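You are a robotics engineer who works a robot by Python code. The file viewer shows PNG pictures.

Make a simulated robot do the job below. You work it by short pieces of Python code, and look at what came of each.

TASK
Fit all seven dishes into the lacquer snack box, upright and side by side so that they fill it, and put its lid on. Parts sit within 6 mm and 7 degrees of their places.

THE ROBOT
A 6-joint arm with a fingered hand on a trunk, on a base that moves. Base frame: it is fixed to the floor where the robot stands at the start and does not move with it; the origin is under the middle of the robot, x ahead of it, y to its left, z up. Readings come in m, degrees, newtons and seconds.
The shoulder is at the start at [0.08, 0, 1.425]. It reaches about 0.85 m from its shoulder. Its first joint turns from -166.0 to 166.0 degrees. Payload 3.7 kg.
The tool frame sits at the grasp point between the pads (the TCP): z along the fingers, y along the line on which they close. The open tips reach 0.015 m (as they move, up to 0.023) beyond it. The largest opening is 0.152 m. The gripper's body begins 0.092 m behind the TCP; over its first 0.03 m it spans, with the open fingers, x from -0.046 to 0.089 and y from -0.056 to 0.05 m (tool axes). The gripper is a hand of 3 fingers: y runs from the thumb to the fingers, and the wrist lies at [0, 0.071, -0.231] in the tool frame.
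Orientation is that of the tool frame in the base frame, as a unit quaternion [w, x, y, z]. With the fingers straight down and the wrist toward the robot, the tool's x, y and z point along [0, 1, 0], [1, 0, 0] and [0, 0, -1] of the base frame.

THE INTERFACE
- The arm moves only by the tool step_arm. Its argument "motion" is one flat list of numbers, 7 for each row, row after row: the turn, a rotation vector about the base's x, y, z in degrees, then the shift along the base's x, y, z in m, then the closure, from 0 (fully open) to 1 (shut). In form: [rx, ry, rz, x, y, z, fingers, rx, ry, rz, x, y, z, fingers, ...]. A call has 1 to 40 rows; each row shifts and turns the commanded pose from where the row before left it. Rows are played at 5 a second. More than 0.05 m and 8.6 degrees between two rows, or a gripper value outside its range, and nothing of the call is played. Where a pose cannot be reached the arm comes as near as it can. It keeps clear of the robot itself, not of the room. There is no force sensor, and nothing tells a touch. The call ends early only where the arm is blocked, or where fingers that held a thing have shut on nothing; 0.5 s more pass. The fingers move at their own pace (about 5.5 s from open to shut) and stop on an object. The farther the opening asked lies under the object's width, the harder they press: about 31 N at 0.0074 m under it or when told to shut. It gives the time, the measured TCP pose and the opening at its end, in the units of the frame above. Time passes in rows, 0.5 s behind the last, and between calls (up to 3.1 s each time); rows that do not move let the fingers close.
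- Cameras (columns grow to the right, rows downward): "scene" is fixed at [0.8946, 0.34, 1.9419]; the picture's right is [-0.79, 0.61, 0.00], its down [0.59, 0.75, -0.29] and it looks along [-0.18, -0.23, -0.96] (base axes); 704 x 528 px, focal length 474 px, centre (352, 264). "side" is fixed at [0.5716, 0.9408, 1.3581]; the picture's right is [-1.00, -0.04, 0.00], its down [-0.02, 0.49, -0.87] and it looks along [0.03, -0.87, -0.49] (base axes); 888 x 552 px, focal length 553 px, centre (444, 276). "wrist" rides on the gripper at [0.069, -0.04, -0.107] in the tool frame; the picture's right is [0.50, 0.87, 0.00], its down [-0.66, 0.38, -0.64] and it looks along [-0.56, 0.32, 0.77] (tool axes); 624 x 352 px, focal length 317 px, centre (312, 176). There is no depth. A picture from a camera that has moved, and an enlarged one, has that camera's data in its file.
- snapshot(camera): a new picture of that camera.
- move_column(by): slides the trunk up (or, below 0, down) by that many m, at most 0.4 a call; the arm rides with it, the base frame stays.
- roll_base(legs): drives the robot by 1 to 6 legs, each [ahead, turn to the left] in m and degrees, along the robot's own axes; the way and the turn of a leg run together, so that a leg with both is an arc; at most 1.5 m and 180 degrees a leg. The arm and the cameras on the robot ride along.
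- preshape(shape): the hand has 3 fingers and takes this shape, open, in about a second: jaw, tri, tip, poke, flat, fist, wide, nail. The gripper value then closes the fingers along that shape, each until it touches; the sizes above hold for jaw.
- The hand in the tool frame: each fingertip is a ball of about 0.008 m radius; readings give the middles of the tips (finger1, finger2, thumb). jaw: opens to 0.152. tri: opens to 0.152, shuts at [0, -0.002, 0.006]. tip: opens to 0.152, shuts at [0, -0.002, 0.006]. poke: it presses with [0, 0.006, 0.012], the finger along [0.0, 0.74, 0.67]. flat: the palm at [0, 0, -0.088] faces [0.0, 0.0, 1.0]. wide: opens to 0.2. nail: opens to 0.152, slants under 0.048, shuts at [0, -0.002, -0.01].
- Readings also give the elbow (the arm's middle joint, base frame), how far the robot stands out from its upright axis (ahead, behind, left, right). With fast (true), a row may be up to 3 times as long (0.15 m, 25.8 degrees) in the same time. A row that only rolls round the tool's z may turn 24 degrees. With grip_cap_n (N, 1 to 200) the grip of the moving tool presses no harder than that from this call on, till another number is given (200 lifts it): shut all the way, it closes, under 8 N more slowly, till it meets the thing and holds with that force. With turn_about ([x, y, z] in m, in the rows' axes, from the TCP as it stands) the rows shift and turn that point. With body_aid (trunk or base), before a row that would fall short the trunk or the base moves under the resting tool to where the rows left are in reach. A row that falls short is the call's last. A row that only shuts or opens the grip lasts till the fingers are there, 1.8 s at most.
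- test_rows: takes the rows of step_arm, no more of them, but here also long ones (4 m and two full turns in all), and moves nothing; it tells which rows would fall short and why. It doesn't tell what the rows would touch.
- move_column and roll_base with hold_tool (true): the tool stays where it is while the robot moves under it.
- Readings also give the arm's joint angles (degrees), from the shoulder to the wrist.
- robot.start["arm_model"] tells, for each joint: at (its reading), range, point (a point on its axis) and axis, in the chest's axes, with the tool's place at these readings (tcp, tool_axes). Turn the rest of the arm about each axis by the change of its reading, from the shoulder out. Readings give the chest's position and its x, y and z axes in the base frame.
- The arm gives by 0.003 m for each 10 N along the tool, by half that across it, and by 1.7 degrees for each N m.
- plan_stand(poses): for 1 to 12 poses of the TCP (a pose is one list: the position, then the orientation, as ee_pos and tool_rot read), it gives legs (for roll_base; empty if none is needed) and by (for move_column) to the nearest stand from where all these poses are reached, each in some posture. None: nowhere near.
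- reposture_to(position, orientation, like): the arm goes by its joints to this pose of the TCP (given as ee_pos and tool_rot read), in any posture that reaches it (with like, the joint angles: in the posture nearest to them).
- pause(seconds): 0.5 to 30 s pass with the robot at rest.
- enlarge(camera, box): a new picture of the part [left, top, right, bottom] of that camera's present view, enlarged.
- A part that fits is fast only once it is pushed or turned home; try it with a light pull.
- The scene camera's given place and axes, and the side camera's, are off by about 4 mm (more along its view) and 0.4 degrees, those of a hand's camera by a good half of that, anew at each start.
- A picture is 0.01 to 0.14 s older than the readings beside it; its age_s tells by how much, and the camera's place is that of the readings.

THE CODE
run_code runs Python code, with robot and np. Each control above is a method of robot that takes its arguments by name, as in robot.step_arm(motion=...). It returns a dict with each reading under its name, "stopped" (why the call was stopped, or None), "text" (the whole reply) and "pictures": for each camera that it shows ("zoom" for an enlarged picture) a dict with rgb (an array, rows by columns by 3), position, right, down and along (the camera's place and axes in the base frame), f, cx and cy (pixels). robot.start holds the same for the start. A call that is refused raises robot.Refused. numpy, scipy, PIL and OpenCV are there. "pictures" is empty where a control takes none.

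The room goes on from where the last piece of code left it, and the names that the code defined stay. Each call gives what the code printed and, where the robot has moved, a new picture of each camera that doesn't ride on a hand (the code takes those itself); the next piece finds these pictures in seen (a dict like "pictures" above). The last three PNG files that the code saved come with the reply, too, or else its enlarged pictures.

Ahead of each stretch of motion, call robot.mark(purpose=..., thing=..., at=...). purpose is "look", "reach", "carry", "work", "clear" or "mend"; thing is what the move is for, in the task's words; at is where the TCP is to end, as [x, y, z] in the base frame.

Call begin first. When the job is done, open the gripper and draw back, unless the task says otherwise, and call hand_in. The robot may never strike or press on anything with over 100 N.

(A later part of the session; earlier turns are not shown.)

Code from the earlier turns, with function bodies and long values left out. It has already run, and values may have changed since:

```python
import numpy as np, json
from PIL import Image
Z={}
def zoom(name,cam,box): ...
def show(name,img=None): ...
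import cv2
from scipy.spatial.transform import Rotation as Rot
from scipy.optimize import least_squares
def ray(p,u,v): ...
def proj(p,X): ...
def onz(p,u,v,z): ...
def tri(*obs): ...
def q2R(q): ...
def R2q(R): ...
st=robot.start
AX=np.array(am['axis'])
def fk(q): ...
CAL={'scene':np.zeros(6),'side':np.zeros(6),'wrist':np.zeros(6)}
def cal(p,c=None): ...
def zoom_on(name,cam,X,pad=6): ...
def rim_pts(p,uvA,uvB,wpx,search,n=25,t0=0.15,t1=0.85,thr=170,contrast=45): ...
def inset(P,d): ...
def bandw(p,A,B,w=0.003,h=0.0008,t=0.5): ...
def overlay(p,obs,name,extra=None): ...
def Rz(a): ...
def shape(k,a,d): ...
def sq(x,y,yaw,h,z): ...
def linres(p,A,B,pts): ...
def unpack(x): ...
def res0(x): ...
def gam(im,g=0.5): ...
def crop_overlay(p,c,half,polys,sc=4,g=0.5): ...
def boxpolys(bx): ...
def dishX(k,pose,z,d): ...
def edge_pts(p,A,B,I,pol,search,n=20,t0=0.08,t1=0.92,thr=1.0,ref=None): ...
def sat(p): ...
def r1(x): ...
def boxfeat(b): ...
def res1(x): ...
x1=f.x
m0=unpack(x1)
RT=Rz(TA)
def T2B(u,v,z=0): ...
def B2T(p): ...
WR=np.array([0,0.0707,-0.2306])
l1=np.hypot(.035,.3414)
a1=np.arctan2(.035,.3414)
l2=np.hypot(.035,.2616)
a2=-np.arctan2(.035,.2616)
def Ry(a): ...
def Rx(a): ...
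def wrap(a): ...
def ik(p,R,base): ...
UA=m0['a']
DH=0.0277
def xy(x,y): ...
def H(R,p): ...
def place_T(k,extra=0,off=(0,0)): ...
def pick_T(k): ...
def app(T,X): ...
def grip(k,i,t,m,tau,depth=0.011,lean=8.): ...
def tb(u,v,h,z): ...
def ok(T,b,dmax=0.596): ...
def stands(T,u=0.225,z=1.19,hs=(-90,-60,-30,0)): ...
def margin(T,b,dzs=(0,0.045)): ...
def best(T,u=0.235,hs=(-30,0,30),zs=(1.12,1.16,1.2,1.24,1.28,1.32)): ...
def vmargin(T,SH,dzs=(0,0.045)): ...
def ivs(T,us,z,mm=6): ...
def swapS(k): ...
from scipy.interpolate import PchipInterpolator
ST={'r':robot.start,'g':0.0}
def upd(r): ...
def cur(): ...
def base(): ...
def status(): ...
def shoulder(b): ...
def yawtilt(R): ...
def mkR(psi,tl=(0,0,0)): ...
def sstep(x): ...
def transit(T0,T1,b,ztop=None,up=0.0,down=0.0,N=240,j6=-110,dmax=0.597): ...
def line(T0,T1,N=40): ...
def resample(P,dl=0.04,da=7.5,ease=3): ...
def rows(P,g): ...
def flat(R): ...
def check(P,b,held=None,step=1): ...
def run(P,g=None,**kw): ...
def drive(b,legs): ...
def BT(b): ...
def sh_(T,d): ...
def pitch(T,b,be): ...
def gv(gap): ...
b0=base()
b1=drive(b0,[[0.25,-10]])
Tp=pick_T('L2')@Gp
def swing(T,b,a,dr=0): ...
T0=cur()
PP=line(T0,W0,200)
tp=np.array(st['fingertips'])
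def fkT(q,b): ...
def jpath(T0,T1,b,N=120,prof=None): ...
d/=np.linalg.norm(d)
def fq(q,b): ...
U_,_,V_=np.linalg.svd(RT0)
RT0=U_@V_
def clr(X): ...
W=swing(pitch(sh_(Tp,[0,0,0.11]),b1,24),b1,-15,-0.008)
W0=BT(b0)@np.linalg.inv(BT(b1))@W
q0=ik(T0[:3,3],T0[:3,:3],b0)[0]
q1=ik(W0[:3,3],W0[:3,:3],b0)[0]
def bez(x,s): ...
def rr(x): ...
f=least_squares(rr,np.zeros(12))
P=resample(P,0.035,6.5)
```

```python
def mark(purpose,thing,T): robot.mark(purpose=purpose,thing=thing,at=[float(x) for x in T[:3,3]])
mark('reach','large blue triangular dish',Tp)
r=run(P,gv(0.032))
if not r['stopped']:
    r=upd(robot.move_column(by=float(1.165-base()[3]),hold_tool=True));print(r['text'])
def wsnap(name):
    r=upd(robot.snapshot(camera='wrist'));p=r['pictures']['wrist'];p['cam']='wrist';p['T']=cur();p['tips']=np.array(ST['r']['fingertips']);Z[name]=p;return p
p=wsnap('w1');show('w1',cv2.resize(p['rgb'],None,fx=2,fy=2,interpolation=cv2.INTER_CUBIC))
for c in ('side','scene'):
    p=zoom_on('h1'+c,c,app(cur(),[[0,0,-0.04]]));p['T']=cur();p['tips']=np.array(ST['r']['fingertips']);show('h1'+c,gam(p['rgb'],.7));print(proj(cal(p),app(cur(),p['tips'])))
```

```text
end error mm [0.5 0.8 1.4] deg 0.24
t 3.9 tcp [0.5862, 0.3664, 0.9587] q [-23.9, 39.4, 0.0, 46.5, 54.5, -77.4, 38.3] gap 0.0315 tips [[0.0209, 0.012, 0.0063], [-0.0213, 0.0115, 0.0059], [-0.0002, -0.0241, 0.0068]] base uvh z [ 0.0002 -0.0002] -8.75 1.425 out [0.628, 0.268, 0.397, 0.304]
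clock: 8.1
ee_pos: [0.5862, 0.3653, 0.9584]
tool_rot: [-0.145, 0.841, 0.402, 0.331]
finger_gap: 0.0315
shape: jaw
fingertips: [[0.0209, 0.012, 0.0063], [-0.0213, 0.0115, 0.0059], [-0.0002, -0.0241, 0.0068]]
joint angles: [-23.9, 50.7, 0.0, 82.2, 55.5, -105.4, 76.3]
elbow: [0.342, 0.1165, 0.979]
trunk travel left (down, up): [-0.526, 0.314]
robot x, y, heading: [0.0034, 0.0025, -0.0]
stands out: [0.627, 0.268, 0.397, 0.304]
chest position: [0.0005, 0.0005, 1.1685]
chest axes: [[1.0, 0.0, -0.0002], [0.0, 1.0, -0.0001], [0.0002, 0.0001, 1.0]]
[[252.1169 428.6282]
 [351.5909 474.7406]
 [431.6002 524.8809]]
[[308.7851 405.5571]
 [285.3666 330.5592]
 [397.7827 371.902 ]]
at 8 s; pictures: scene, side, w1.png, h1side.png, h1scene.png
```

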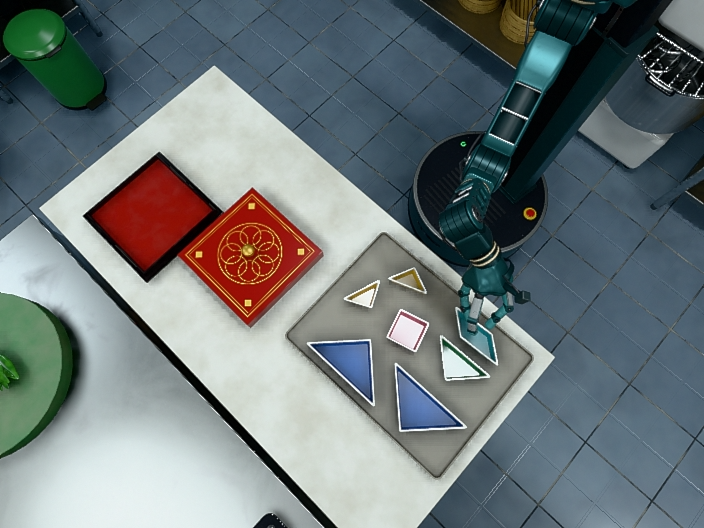

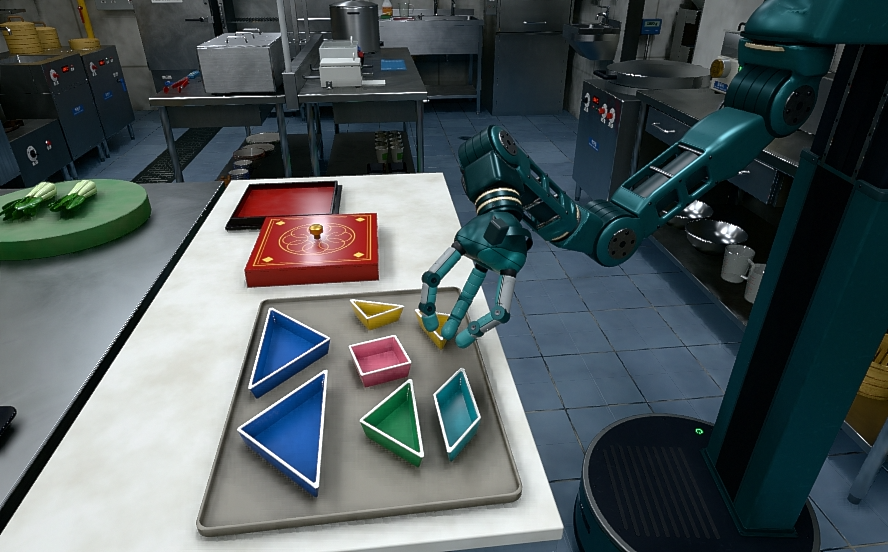

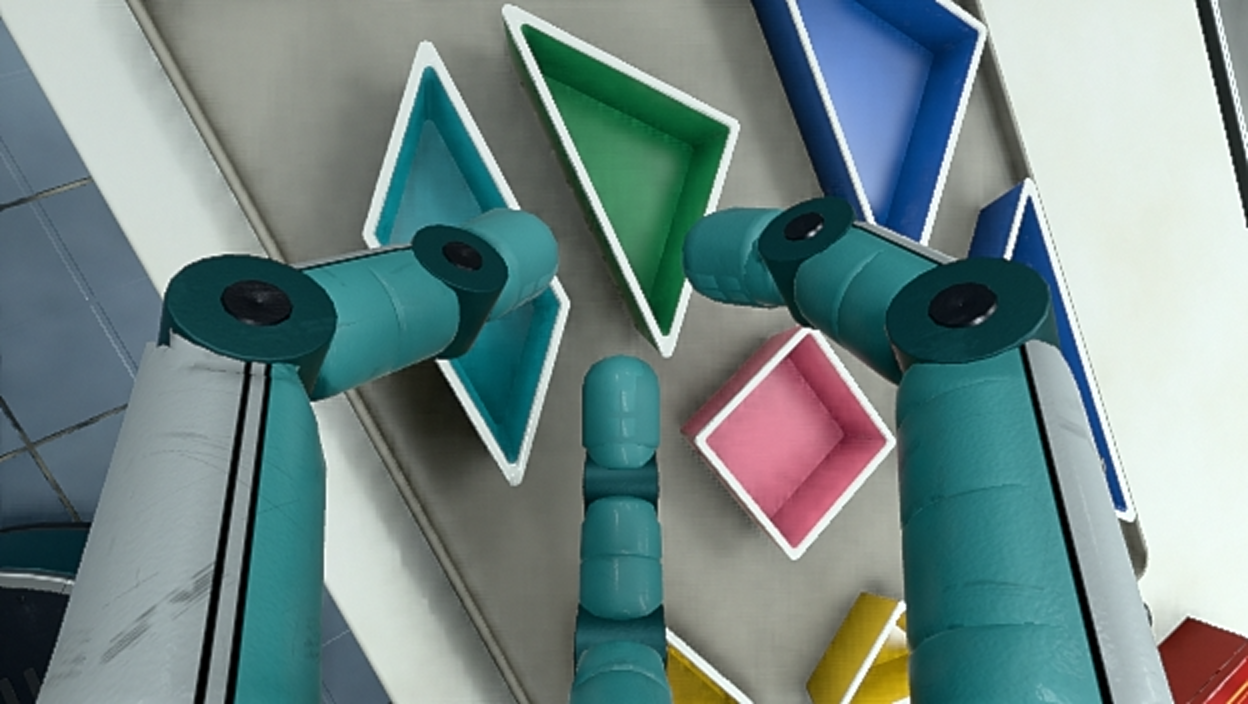

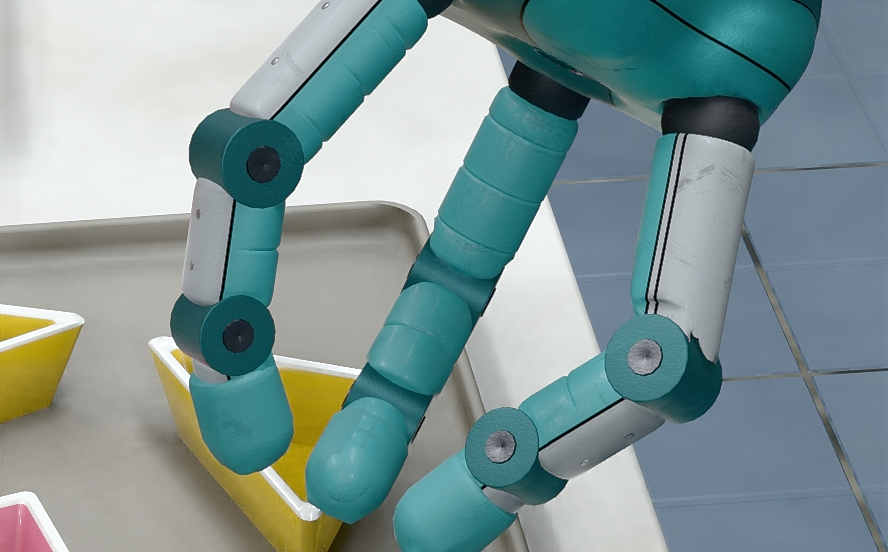

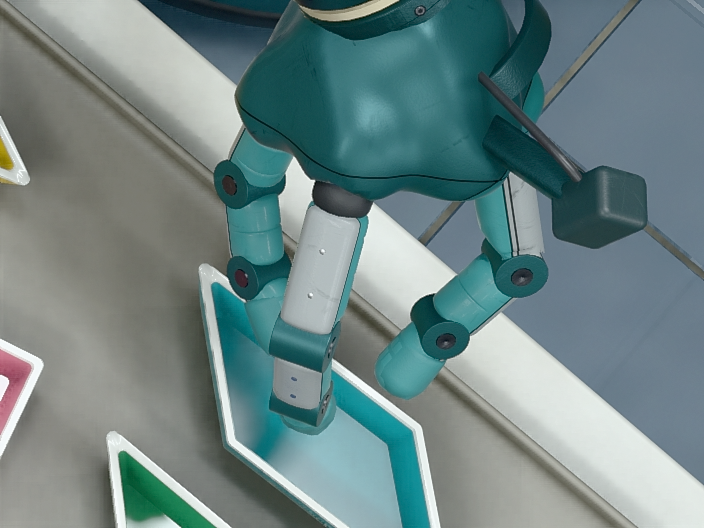

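```python
def up2(p,s=2):
    q=dict(p);q.pop('wh',None);q['rgb']=cv2.resize(p['rgb'],None,fx=s,fy=s,interpolation=cv2.INTER_CUBIC);q['f']=p['f']*s;q['cx']=p['cx']*s;q['cy']=p['cy']*s;return q
def rim_obs(k,T,p,search,n=25,**kw):
    X=app(T,shape(k,UA,m0['d'])-[0,0,0.0004]);q=cal(p);out=[]
    for i in range(len(X)):
        A,B=X[i],X[(i+1)%len(X)];L=np.linalg.norm(B-A);e=(B-A)/L;pts=[]
        ts=np.linspace(0.011,L-0.011,6)
        for a,b in zip(ts,ts[1:]):
            A1,B1=A+e*a,A+e*b
            if min((A1-q['position'])@q['along'],(B1-q['position'])@q['along'])<0.03: continue
            pts.append(rim_pts(p,proj(q,A1),proj(q,B1),bandw(q,A1,B1,0.0031,0.0008),search,n=n//5,t0=.1,t1=.9,**kw))
        out.append((k,i,p,np.vstack(pts) if pts else np.zeros((0,3))))
    return out
r=robot.enlarge(camera='wrist',box=[208,80,416,230]);p=r['pictures']['zoom'];p['cam']='wrist';Z['w1z']=p
im=gam(p['rgb'],.8)
def ball(im,p,c,rad=0.008,col=(255,0,0)):
    q=cal(p);d=c-q['position'];D=np.linalg.norm(d);d/=D;a=np.cross(d,[0.3,0.2,1]);a/=np.linalg.norm(a);b=np.cross(d,a);t=np.linspace(0,6.283,40)[:,None]
    cv2.polylines(im,[((proj(q,c+rad*(a*np.cos(t)+b*np.sin(t)))-.5)*16).astype(np.int32)],True,col,1,cv2.LINE_AA,4)
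TIPS=app(cur(),Z['w1']['tips'])
for c in TIPS: ball(im,p,c)
Image.fromarray(cv2.resize(im,None,fx=2,fy=2,interpolation=cv2.INTER_CUBIC)).save('a.png')
im=gam(Z['h1side']['rgb'],.8)
for c in TIPS: ball(im,Z['h1side'],c)
Image.fromarray(im).save('b.png')
w1=up2(Z['w1']);OW=[o for k in ('P','M','Q','L2','L1') for o in rim_obs(k,pick_T(k),w1,14)]
print([(o[0],o[1],len(o[3])) for o in OW])
overlay(w1,OW,'c',[app(pick_T(k),shape(k,UA,m0['d'])) for k in ('P','M','Q','L2')])
```

```text
[('P', 0, 14), ('P', 1, 25), ('P', 2, 16), ('P', 3, 25), ('M', 0, 15), ('M', 1, 25), ('M', 2, 25), ('Q', 0, 25), ('Q', 1, 25), ('Q', 2, 25), ('Q', 3, 25), ('L2', 0, 21), ('L2', 1, 13), ('L2', 2, 3), ('L1', 0, 1), ('L1', 1, 1), ('L1', 2, 7)]
at 8 s; pictures: a.png, b.png, c.png
```

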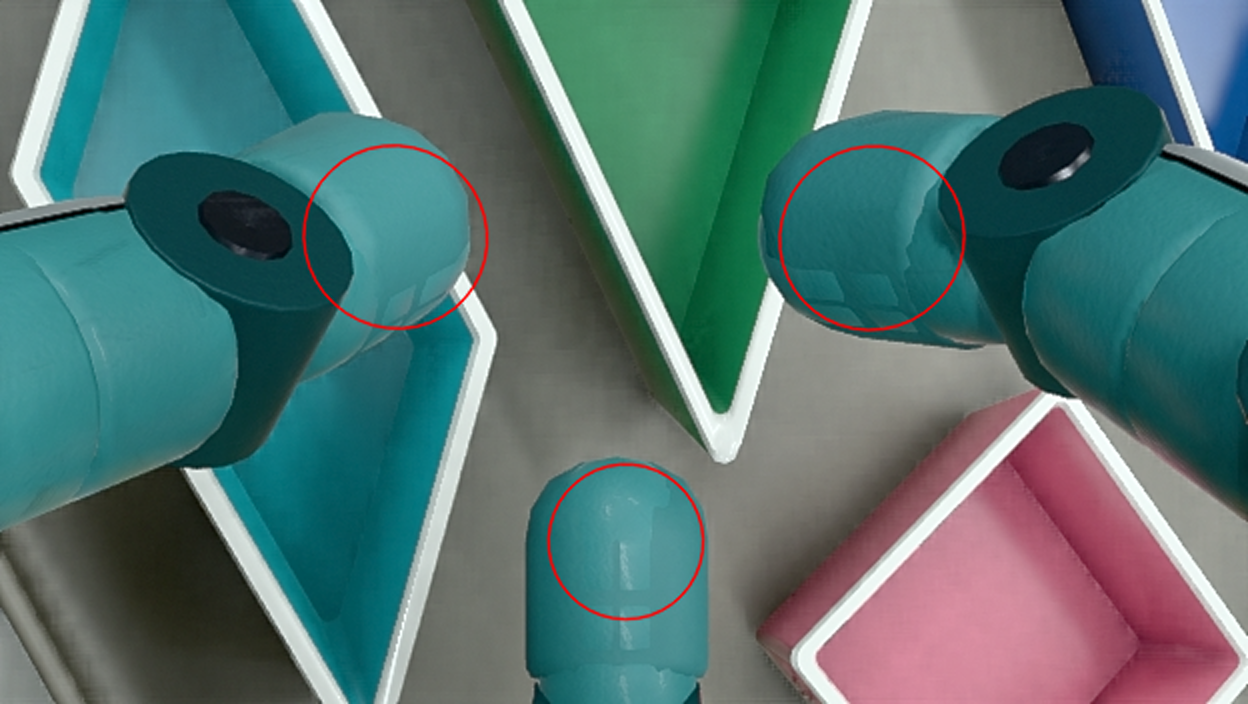

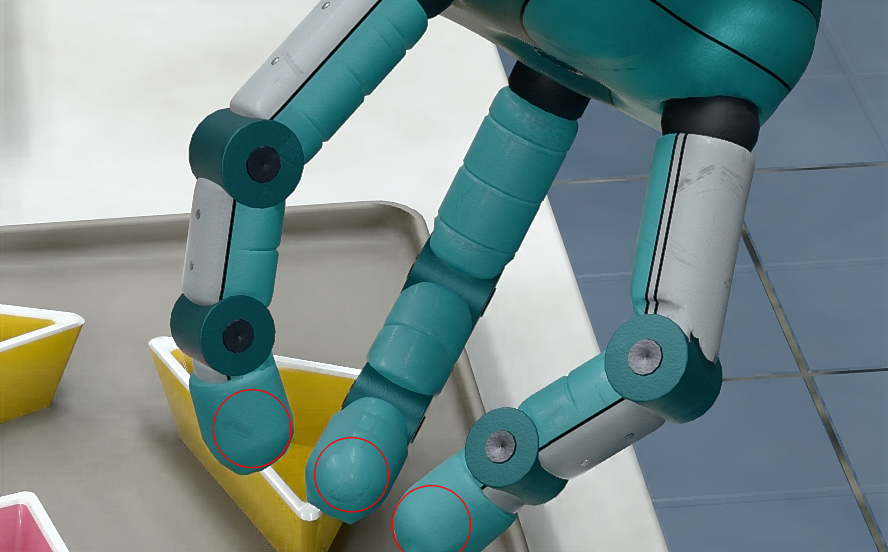

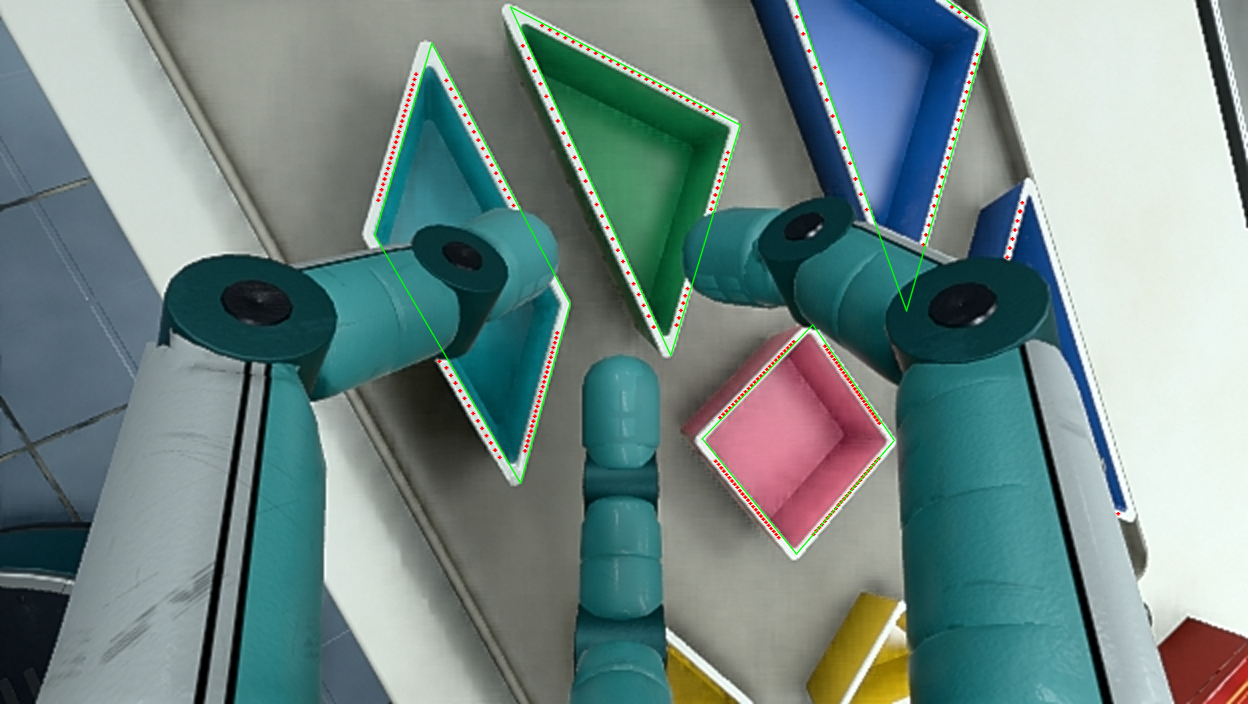

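```python
mark('reach','large blue triangular dish',Tp)
r=upd(robot.roll_base(legs=[[0.25,-10]]));print(r['text']);status();print(B2T(shoulder(base())))
p=wsnap('w2');w2=up2(p);OW2=[o for k in ('M','Q','L2','L1') for o in rim_obs(k,pick_T(k),w2,14)]
print([(o[0],o[1],len(o[3])) for o in OW2])
overlay(w2,OW2,'c',[app(pick_T(k),shape(k,UA,m0['d'])) for k in ('L1','M','Q','L2')])
```

```text
clock: 10.3
ee_pos: [0.8889, 0.2377, 0.9567]
tool_rot: [-0.117, 0.873, 0.327, 0.343]
finger_gap: 0.0315
shape: jaw
fingertips: [[0.0209, 0.012, 0.0063], [-0.0213, 0.0115, 0.0059], [-0.0002, -0.0241, 0.0068]]
joint angles: [-23.8, 50.5, 0.0, 82.2, 55.7, -105.2, 76.2]
elbow: [0.6052, 0.0306, 0.9793]
trunk travel left (down, up): [-0.528, 0.312]
robot x, y, heading: [0.2476, -0.019, -9.9]
stands out: [0.628, 0.268, 0.396, 0.304]
chest position: [0.25, -0.0215, 1.1676]
chest axes: [[0.985, -0.1726, -0.0009], [0.1726, 0.985, 0.0], [0.0009, -0.0002, 1.0]]
t 10.3 tcp [0.8889, 0.2377, 0.9567] q [-23.8, 50.5, 0.0, 82.2, 55.7, -105.2, 76.2] gap 0.0315 tips [[0.0209, 0.012, 0.0063], [-0.0213, 0.0115, 0.0059], [-0.0002, -0.0241, 0.0068]] base uvh z [ 0.2438 -0.0593] -18.69 1.1676 out [0.628, 0.268, 0.396, 0.304]
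[ 0.3196 -0.0849  1.1676]
[('M', 0, 0), ('M', 1, 0), ('M', 2, 0), ('Q', 0, 0), ('Q', 1, 0), ('Q', 2, 0), ('Q', 3, 0), ('L2', 0, 8), ('L2', 1, 0), ('L2', 2, 0), ('L1', 0, 18), ('L1', 1, 18), ('L1', 2, 14)]
at 10 s; pictures: scene, side, c.png
```

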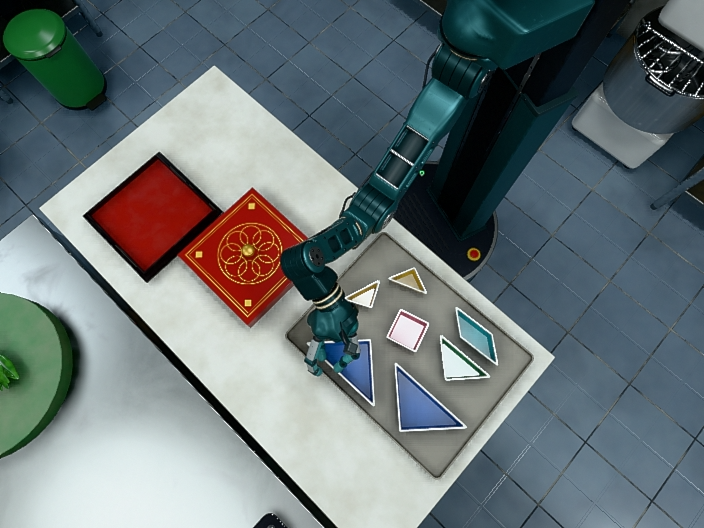

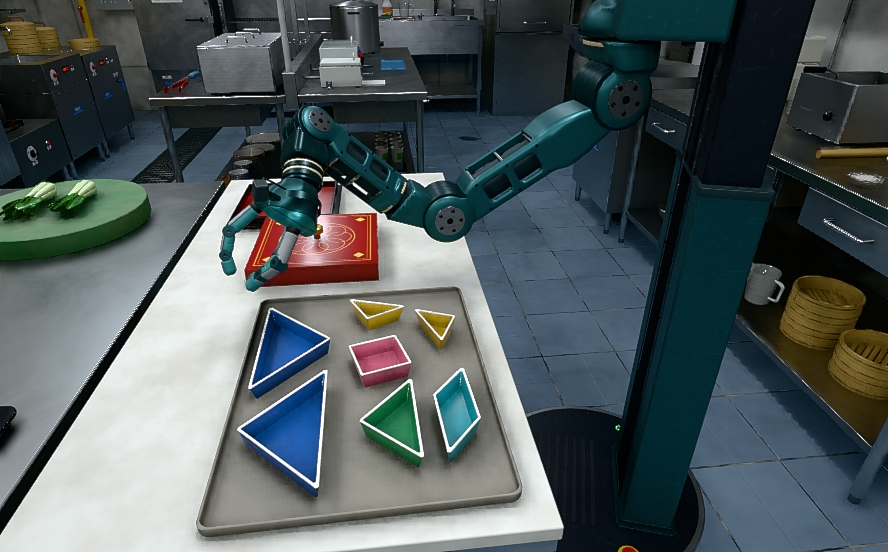

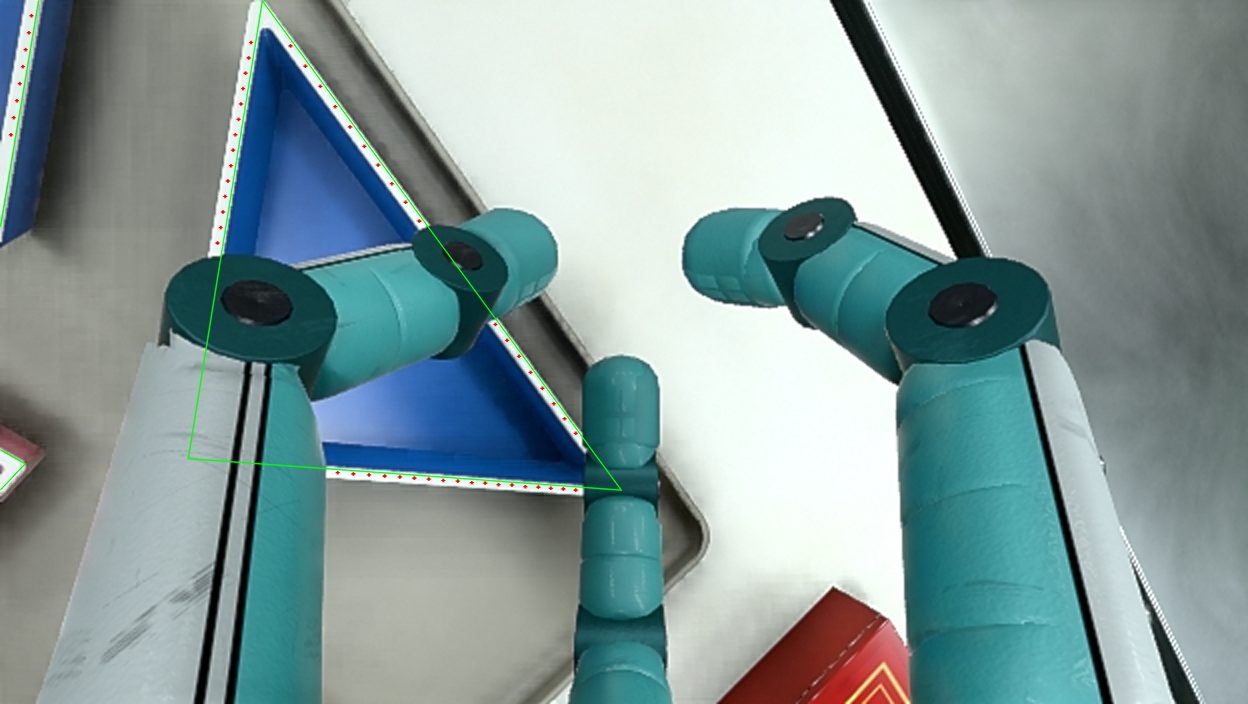

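```python
def vis_tips(p,T):
    t=p['tips'].copy();t[:,:2]*=1+0.0012/np.linalg.norm(t[:,:2],axis=1)[:,None];return app(T,t)
TV1=vis_tips(Z['w1'],Z['w1']['T'])
WOBS=[OW,OW2]
def res2(x):
    m=unpack(x);r=[res1(x[:53])];cw=x[53:59];r.append(cw/np.array([.002,.002,.003,.003,.003,.003]))
    for n,O in enumerate(WOBS):
        e=x[59+6*n:65+6*n];r.append(e/np.array([.0005]*3+[.0012]*3))
        for k,i,p,pts in O:
            if len(pts)<6: continue
            X=shape(k,m['a'],m['d'])@Rz(m['D'][k][2]).T+[*m['D'][k][:2],m['z']]
            r.append(linres(cal(p,cw+e),X[i],X[(i+1)%len(X)],pts)/2.0)
    r.append((proj(cal(Z['w1z'],cw),TV1)*2-[(868,218),(617,547),(362,219)]).ravel()/6)
    r.append((proj(cal(Z['h1side'],m['side']),TV1)-[(247,429),(350,477),(438,526)]).ravel()/4)
    r.append((proj(cal(Z['h1scene'],m['scene']),TV1[2])-(403,372)).ravel()/2.5)
    return np.concatenate(r)
f=least_squares(res2,np.r_[x1,np.zeros(18)],x_scale='jac',loss='soft_l1');x2=f.x;m0=unpack(x2)
for k,v in m0.items():print(k,v)
print(x2[53:],np.round(f.fun[-14:],1),np.sqrt(np.mean(f.fun**2)))
BOX=np.r_[x2[36:45],x2[50:53]];CAL['scene'],CAL['side'],CAL['wrist']=m0['scene'].copy(),m0['side'].copy(),x2[53:59].copy()
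UA=m0['a'];ZT=m0['z']+0.0004;ZF=(BOX[6]+BOX[8])/2;ZB=ZF+DH;PINCH=np.array([0,-0.0032,0.0062])
Gp=grip('L2',0,.48,1,19,depth=0.0105,lean=7);Tp=pick_T('L2')@Gp;b=base()
def approach(T0,T1,h=0.03,N=100):
    L=line(T0,T1,200);P=[]
    for s in np.linspace(0,1,N):
        w=sstep(0.5+0.5*s/0.8)*2-1;T=L[int(round(199*w))].copy();T[:2,3]=T0[:2,3]+(T1-T0)[:2,3]*w
        T[2,3]=PchipInterpolator([0,.8,1],[T0[2,3],T1[2,3]+h,T1[2,3]])(s);P.append(T)
    return P
P=resample(approach(cur(),Tp),0.025,5,ease=4);check(P,b);print(robot.test_rows(motion=flat(rows(P,ST['g'])))['text'])
```

```text
scene [-0.0002  0.0016 -0.0056  0.0022 -0.0054  0.0013]
side [-0.0001  0.0017  0.003   0.0026  0.0016  0.001 ]
a 0.0549413036968915
d 0.0028219483087418384
z 0.8507011166280983
D {'L1': array([   0.844 ,    0.2573, -170.2112]), 'L2': array([0.7791, 0.4286, 9.769 ]), 'M': array([ 0.6503,  0.411 , 10.6809]), 'Q': array([ 0.6928,  0.2821, 24.8041]), 'P': array([  0.5762,   0.3885, 102.7604]), 'S1': array([ 0.7197,  0.1548, 79.9655]), 'S2': array([   0.612 ,    0.1919, -150.2044])}
box [ 1.0106 -0.347   8.6299  0.1103  0.1168  0.8487  0.8329  0.1273  0.8321]
lid [ 0.8751 -0.0956  8.8522  0.1242  0.8584]
[ 0.0015  0.0017  0.0019  0.0068 -0.0002  0.002   0.0002  0.0001  0.0001  0.0002  0.0004  0.0002 -0.0002 -0.0001 -0.0001  0.0003 -0.0004 -0.    ] [ 0.4  0.3 -0.8 -0.4  0.3  0.2  0.2 -0.5  0.6 -0.4 -0.3  0.4 -0.3  0.2] 0.3003888499263649
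0 uvz [0.915 0.1   0.957] tilt 42 q [ -24.   50.   83.   56. -105.   76.] D 0.502 elz 0.98 
1 uvz [0.913 0.104 0.956] tilt 42 q [ -24.   51.   82.   56. -106.   77.] D 0.504 elz 0.98 
2 uvz [0.91  0.113 0.954] tilt 40 q [ -25.   51.   81.   55. -106.   77.] D 0.508 elz 0.98 
3 uvz [0.904 0.127 0.95 ] tilt 38 q [ -27.   52.   79.   55. -107.   78.] D 0.514 elz 0.99 
4 uvz [0.898 0.144 0.945] tilt 35 q [ -29.   54.   75.   55. -108.   79.] D 0.522 elz 0.99 
5 uvz [0.889 0.166 0.938] tilt 32 q [ -31.   56.   70.   54. -108.   79.] D 0.535 elz 1.01 
6 uvz [0.881 0.188 0.93 ] tilt 29 q [ -33.   58.   65.   54. -108.   79.] D 0.549 elz 1.02 
7 uvz [0.873 0.209 0.921] tilt 26 q [ -36.   61.   58.   53. -108.   78.] D 0.563 elz 1.03 
8 uvz [0.865 0.229 0.909] tilt 23 q [ -38.   64.   49.   53. -106.   76.] D 0.579 elz 1.05 
9 uvz [0.859 0.246 0.893] tilt 21 q [ -39.   67.   38.   52. -103.   72.] D 0.593 elz 1.07 
10 uvz [0.856 0.253 0.875] tilt 20 q [ -40.   69.   30.   51. -100.   68.] D 0.601 elz 1.08 
11 uvz [0.856 0.253 0.861] tilt 20 q [-40.  69.  27.  51. -98.  66.] D 0.603 elz 1.08 
12 uvz [0.856 0.253 0.851] tilt 20 q [-40.  69.  24.  50. -96.  64.] D 0.605 elz 1.08 
13 uvz [0.856 0.253 0.846] tilt 20 q [-40.  70.  22.  50. -95.  62.] D 0.606 elz 1.08 
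every row is in reach
fingertips at the last pose, as now bent (base frame): [[0.829, 0.39, 0.847], [0.805, 0.359, 0.834], [0.788, 0.395, 0.845]]
at 10 s; pictures: scene, side
```

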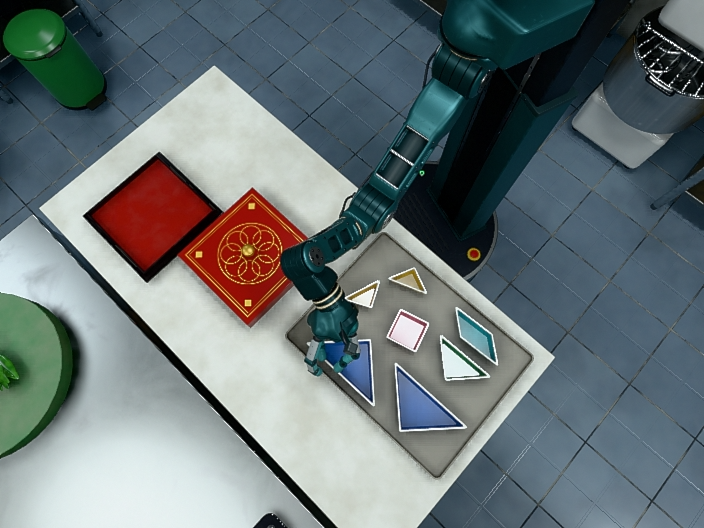

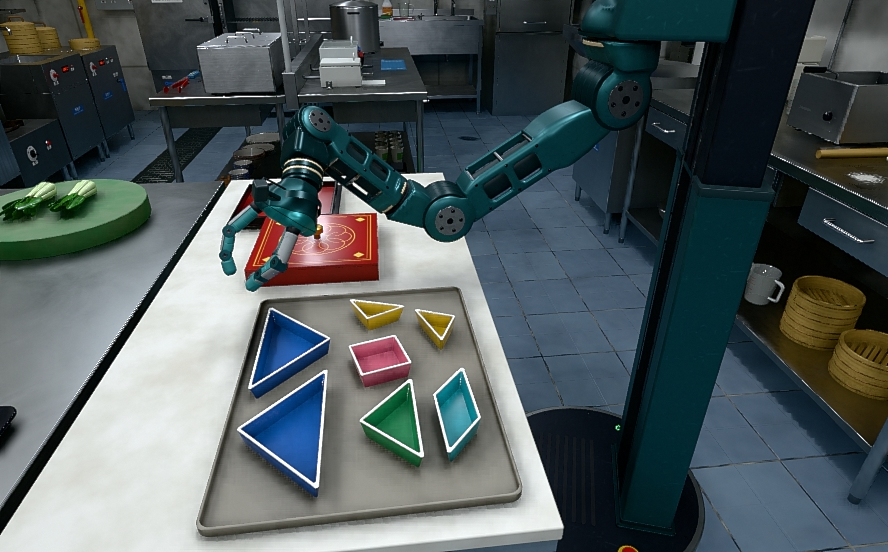

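```python
Gp=grip('L2',0,.5,1,19,depth=0.010,lean=4);Tp=pick_T('L2')@Gp
P=resample(approach(cur(),Tp),0.025,5,ease=4);check(P,b,step=3)
def tested(P,g=None):
    R=rows(P,ST['g'] if g is None else g)
    if len(R)>40: R=rows(P[::2]+([P[-1]] if len(P)%2==0 else []),ST['g'])
    t=robot.test_rows(motion=flat(R))['text']
    if not t.startswith('every row'): raise RuntimeError(t)
tested(P);mark('reach','large blue triangular dish',Tp);run(P)
def look(k=None,T=None,tag='l'):
    c=cur();X=app(c,[[0,0,0]]) if k is None else app(T,np.vstack([shape(k,UA,0),shape(k,UA,.005)-[0,0,DH]]))
    return [up2(wsnap(tag+'w')),zoom_on(tag+'sd','side',X,8),zoom_on(tag+'sc','scene',X,8)]
ps=look('L2',pick_T('L2'))
for p,n in zip(ps,'abc'): overlay(p,[],n,[app(pick_T('L2'),shape('L2',UA,m0['d']))])
```

```text
0 uvz [0.915 0.1   0.957] tilt 42 q [ -24.   50.   83.   56. -105.   76.] D 0.502 elz 0.98 
3 uvz [0.904 0.126 0.95 ] tilt 38 q [ -27.   52.   79.   55. -107.   78.] D 0.512 elz 0.99 
6 uvz [0.88  0.187 0.931] tilt 29 q [ -34.   57.   67.   52. -109.   80.] D 0.544 elz 1.01 
9 uvz [0.857 0.244 0.894] tilt 20 q [ -40.   65.   44.   49. -105.   75.] D 0.586 elz 1.05 
12 uvz [0.854 0.251 0.852] tilt 19 q [ -41.   65.   35.   48. -100.   68.] D 0.597 elz 1.05 
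13 uvz [0.854 0.251 0.847] tilt 19 q [-41.  65.  34.  48. -99.  68.] D 0.597 elz 1.05 
end error mm [-1.7 -0.   1. ] deg 0.09
t 13.3 tcp [0.8042, 0.3777, 0.8477] q [-40.9, 65.0, 0.0, 33.9, 47.9, -98.9, 67.7] gap 0.0315 tips [[0.0209, 0.012, 0.0063], [-0.0213, 0.0115, 0.0059], [-0.0002, -0.0241, 0.0068]] base uvh z [ 0.2412 -0.0588] -18.71 1.1679 out [0.587, 0.268, 0.554, 0.304]
at 13 s; pictures: scene, side, a.png, b.png, c.png
```

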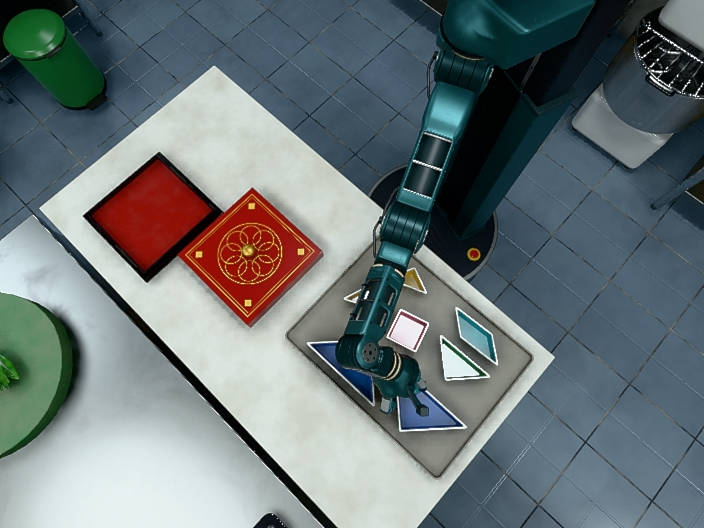

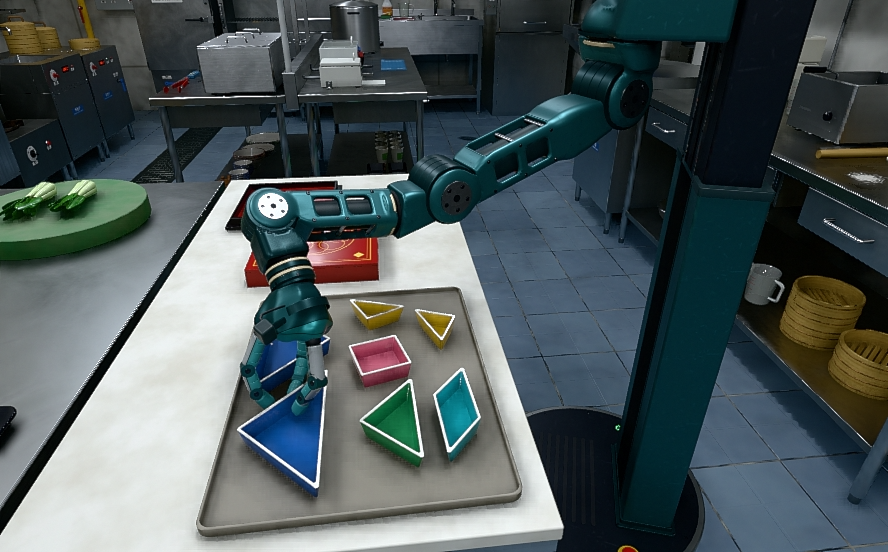

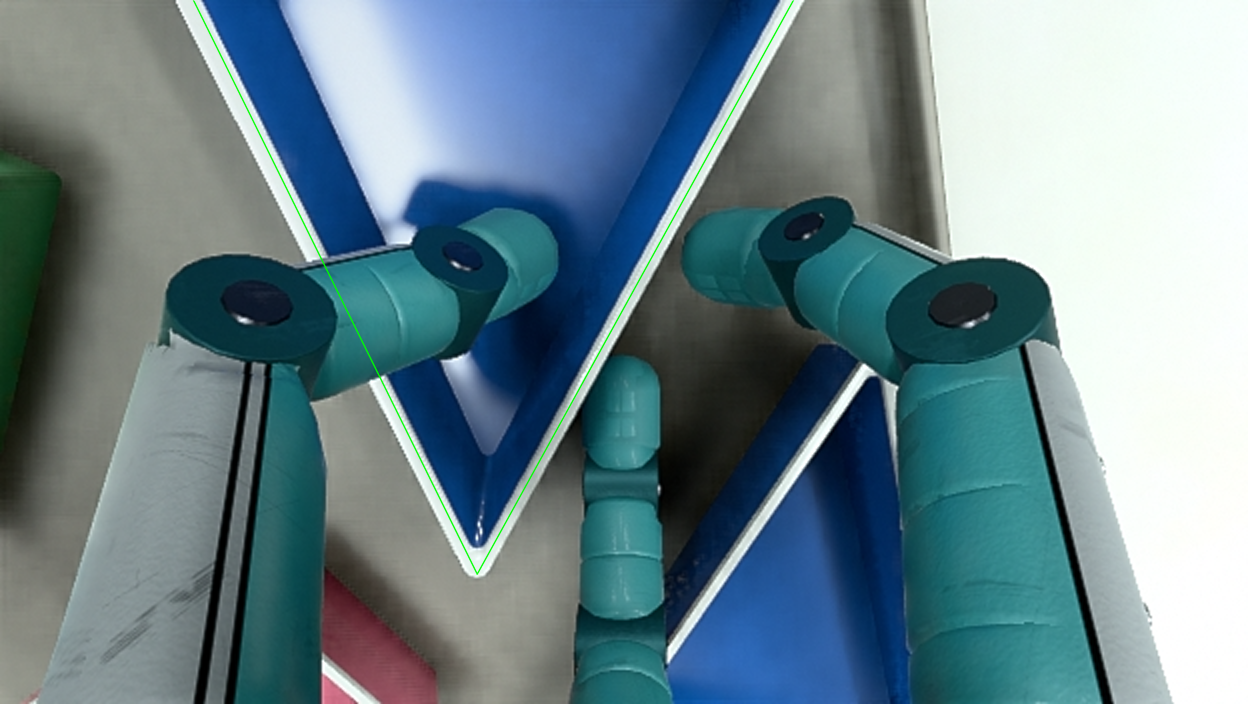

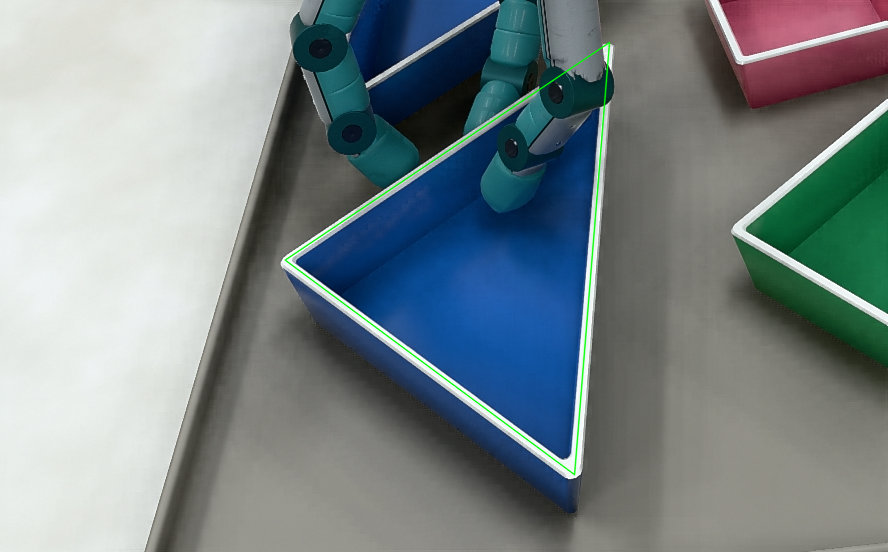

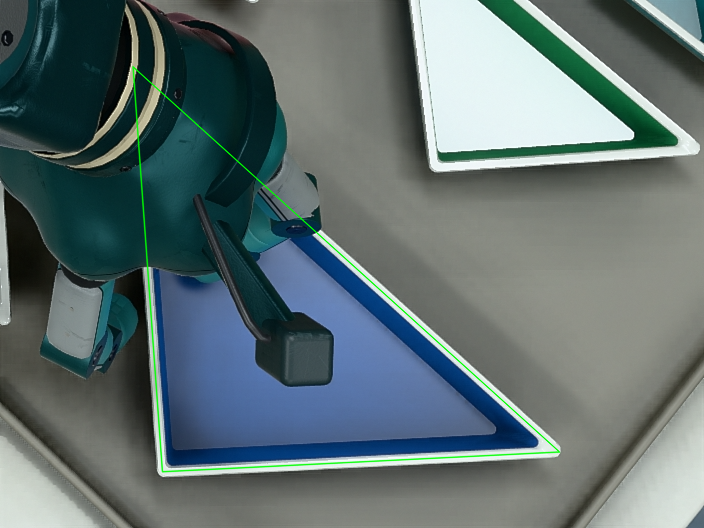

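```python
def pert(T,x): return H(Rot.from_rotvec(x[3:6]).as_matrix()@T[:3,:3],T[:3,3]+x[:3])
def fit_dish(k,T,ps,searches=(14,7,4),flat_z=None,verbose=True):
    for s in searches:
        O=[o for p in ps for o in rim_obs(k,T,p,s*(1.6 if p['cam']=='wrist' else 1),thr=140,contrast=35) if len(o[3])>=3]
        def rs(x):
            T1=pert(T,x);X=app(T1,shape(k,UA,m0['d'])-[0,0,0.0004]);r=[x[:3]/0.02,x[3:6]/0.2,x[6:]/np.array([.0003]*3+[.001]*3)]
            for _,i,p,pts in O:
                w=p['cam']=='wrist';r.append(linres(cal(p,CAL['wrist']+x[6:]) if w else cal(p),X[i],X[(i+1)%len(X)],pts)/(1.6 if w else 1))
            if flat_z is not None: r+=[np.r_[T1[2,:2]/0.003,(T1[2,3]-flat_z)/0.0003]]*30
            return np.concatenate(r)
        f=least_squares(rs,np.zeros(12),loss='soft_l1',x_scale=[.001]*3+[.01]*3+[.001]*3+[.01]*3);T=pert(T,f.x)
    if verbose: print(k,'pts',{c:[(o[1],len(o[3])) for o in O if o[2]['cam']==c] for c in ('wrist','side','scene')},'median res %.2f'%np.median(abs(f.fun[12:])),'pos',T[:3,3],'yaw %.1f tilt %.1f'%(np.degrees(np.arctan2(T[1,0],T[0,0])),np.degrees(np.arccos(min(1,T[2,2])))))
    return T,O
def showfit(k,T,ps,O,more=()):
    for p,n in zip(ps,'abc'): overlay(p,O,n,[app(T,shape(k,UA,m0['d']))]+list(more))
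def bottom(k): return shape(k,UA,0.0055)-[0,0,DH]
def tips_in(T): return app(np.linalg.inv(T)@cur(),ST['r']['fingertips'])
mark('reach','large blue triangular dish',Tp)
r=upd(robot.step_arm(motion=[0,0,0,0.0012,-0.0003,-0.001,gv(0.02), 0,0,0,0,0,-0.0008,gv(0.012), 0,0,0,0,0,0,1]));ST['g']=1;print(r['text'])
ps=look('L2',pick_T('L2'));Td,O=fit_dish('L2',pick_T('L2'),ps,(22,10,4));showfit('L2',Td,ps,O);print(app(Td,bottom('L2')),tips_in(Td))
```

```text
clock: 14.8
ee_pos: [0.8051, 0.3767, 0.8456]
tool_rot: [-0.107, 0.878, 0.448, 0.131]
finger_gap: 0.0146
shape: jaw
fingertips: [[0.0055, 0.0031, 0.0013], [-0.0056, 0.0033, 0.0027], [0.0002, -0.0123, 0.004]]
joint angles: [-40.7, 65.4, 0.0, 32.4, 47.9, -98.4, 66.8]
elbow: [0.6063, 0.1308, 1.0571]
joints allow a turn about the tool's z of: [90.0, 0.0]
trunk travel left (down, up): [-0.528, 0.312]
robot x, y, heading: [0.2476, -0.019, -10.0]
stands out: [0.589, 0.268, 0.553, 0.304]
chest position: [0.2472, -0.0214, 1.1679]
chest axes: [[0.9849, -0.1729, 0.0], [0.1729, 0.9849, -0.0002], [0.0, 0.0002, 1.0]]
L2 pts {'wrist': [(0, 25), (1, 11)], 'side': [(0, 14), (1, 25), (2, 25)], 'scene': [(0, 12), (1, 16), (2, 25)]} median res 0.21 pos [0.7784 0.427  0.8525] yaw 9.8 tilt 2.5
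[[0.8441 0.4381 0.8276]
 [0.7655 0.3265 0.8244]
 [0.7325 0.5168 0.8226]] [[ 0.0236 -0.0523 -0.008 ]
 [ 0.0161 -0.0592 -0.0127]
 [ 0.0095 -0.0441 -0.0105]]
at 15 s; pictures: scene, side, a.png, b.png, c.png
```

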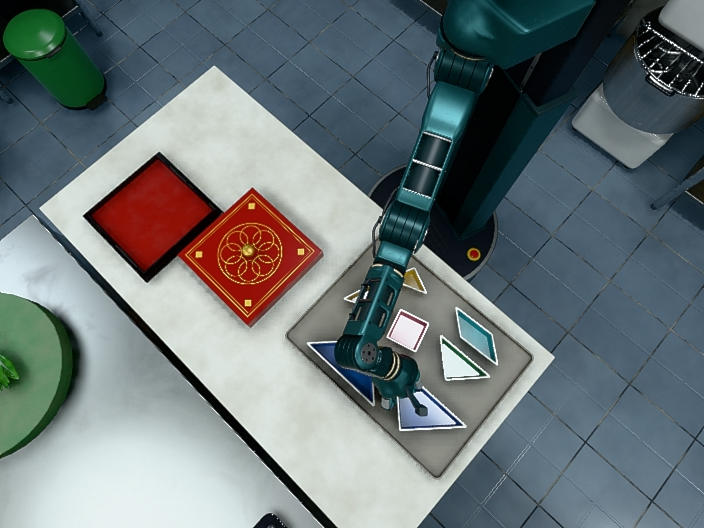

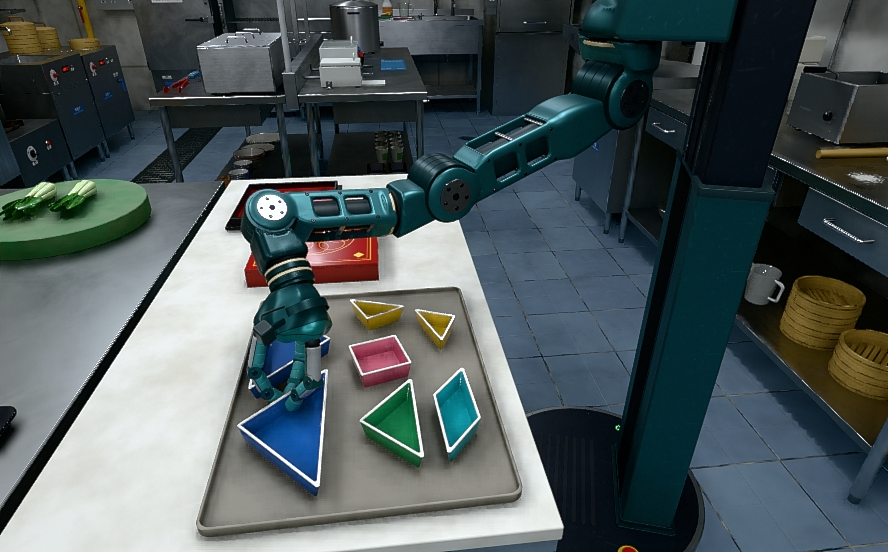

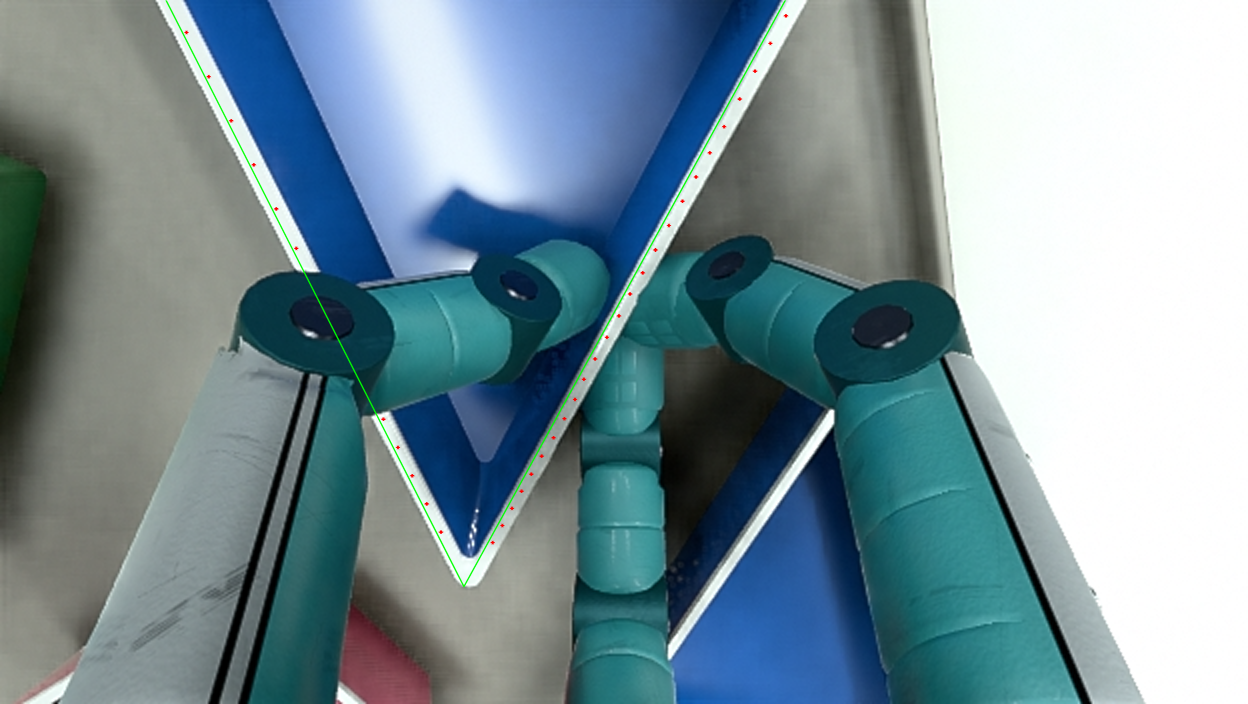

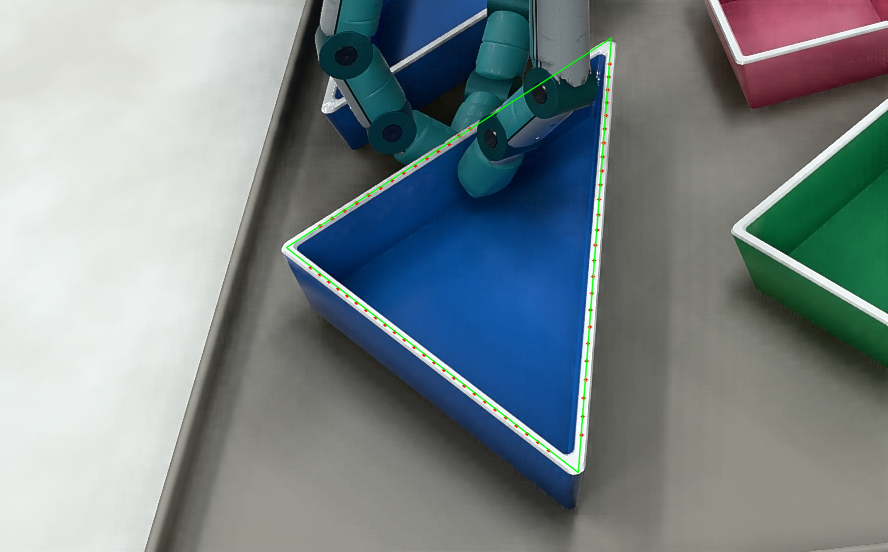

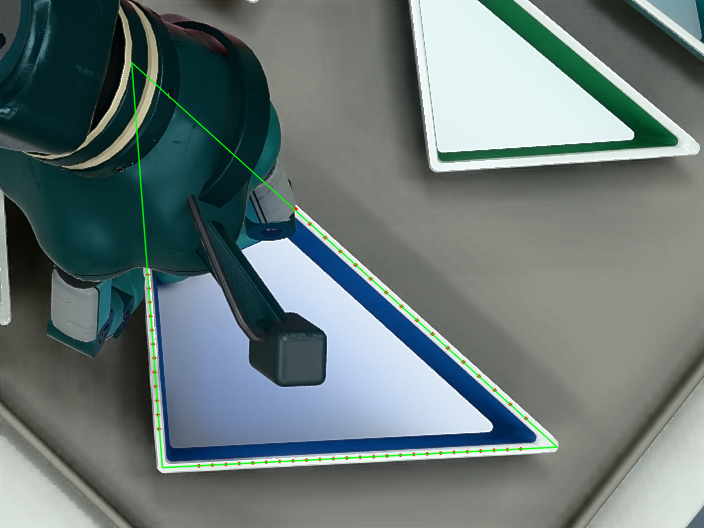

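```python
k='L2';Gi=np.linalg.inv(cur())@Td
mark('carry','large blue triangular dish',place_T(k)@np.linalg.inv(Gi))
P=resample(line(cur(),sh_(cur(),[0,0,0.035])),0.012,ease=2);tested(P);run(P)
Tg=cur()@Gi;ps=look(k,sh_(Tg,[0,0,-0.008]));Td,O=fit_dish(k,Tg,ps,(30,20,10,4));showfit(k,Td,ps,O);print(app(Td,bottom(k)),tips_in(Td))
```

```text
end error mm [1.7 0.  1. ] deg 0.25
t 16.2 tcp [0.8068, 0.3767, 0.8816] q [-40.7, 66.4, 0.0, 38.1, 48.5, -102.8, 71.9] gap 0.0147 tips [[0.0046, 0.0029, 0.0024], [-0.0047, 0.003, 0.001], [0.0002, -0.0123, 0.004]] base uvh z [ 0.2414 -0.0586] -18.71 1.1679 out [0.589, 0.268, 0.554, 0.304]
L2 pts {'wrist': [(0, 15), (1, 12)], 'side': [(0, 11), (1, 25), (2, 25)], 'scene': [(0, 11), (1, 15), (2, 25)]} median res 0.11 pos [0.7769 0.4272 0.8708] yaw 10.7 tilt 11.7
[[0.8409 0.4337 0.8405]
 [0.7645 0.3229 0.8642]
 [0.7276 0.5087 0.8261]] [[ 0.0252 -0.0547  0.0003]
 [ 0.0186 -0.0606 -0.003 ]
 [ 0.012  -0.0459 -0.0005]]
at 16 s; pictures: scene, side, a.png, b.png, c.png
```

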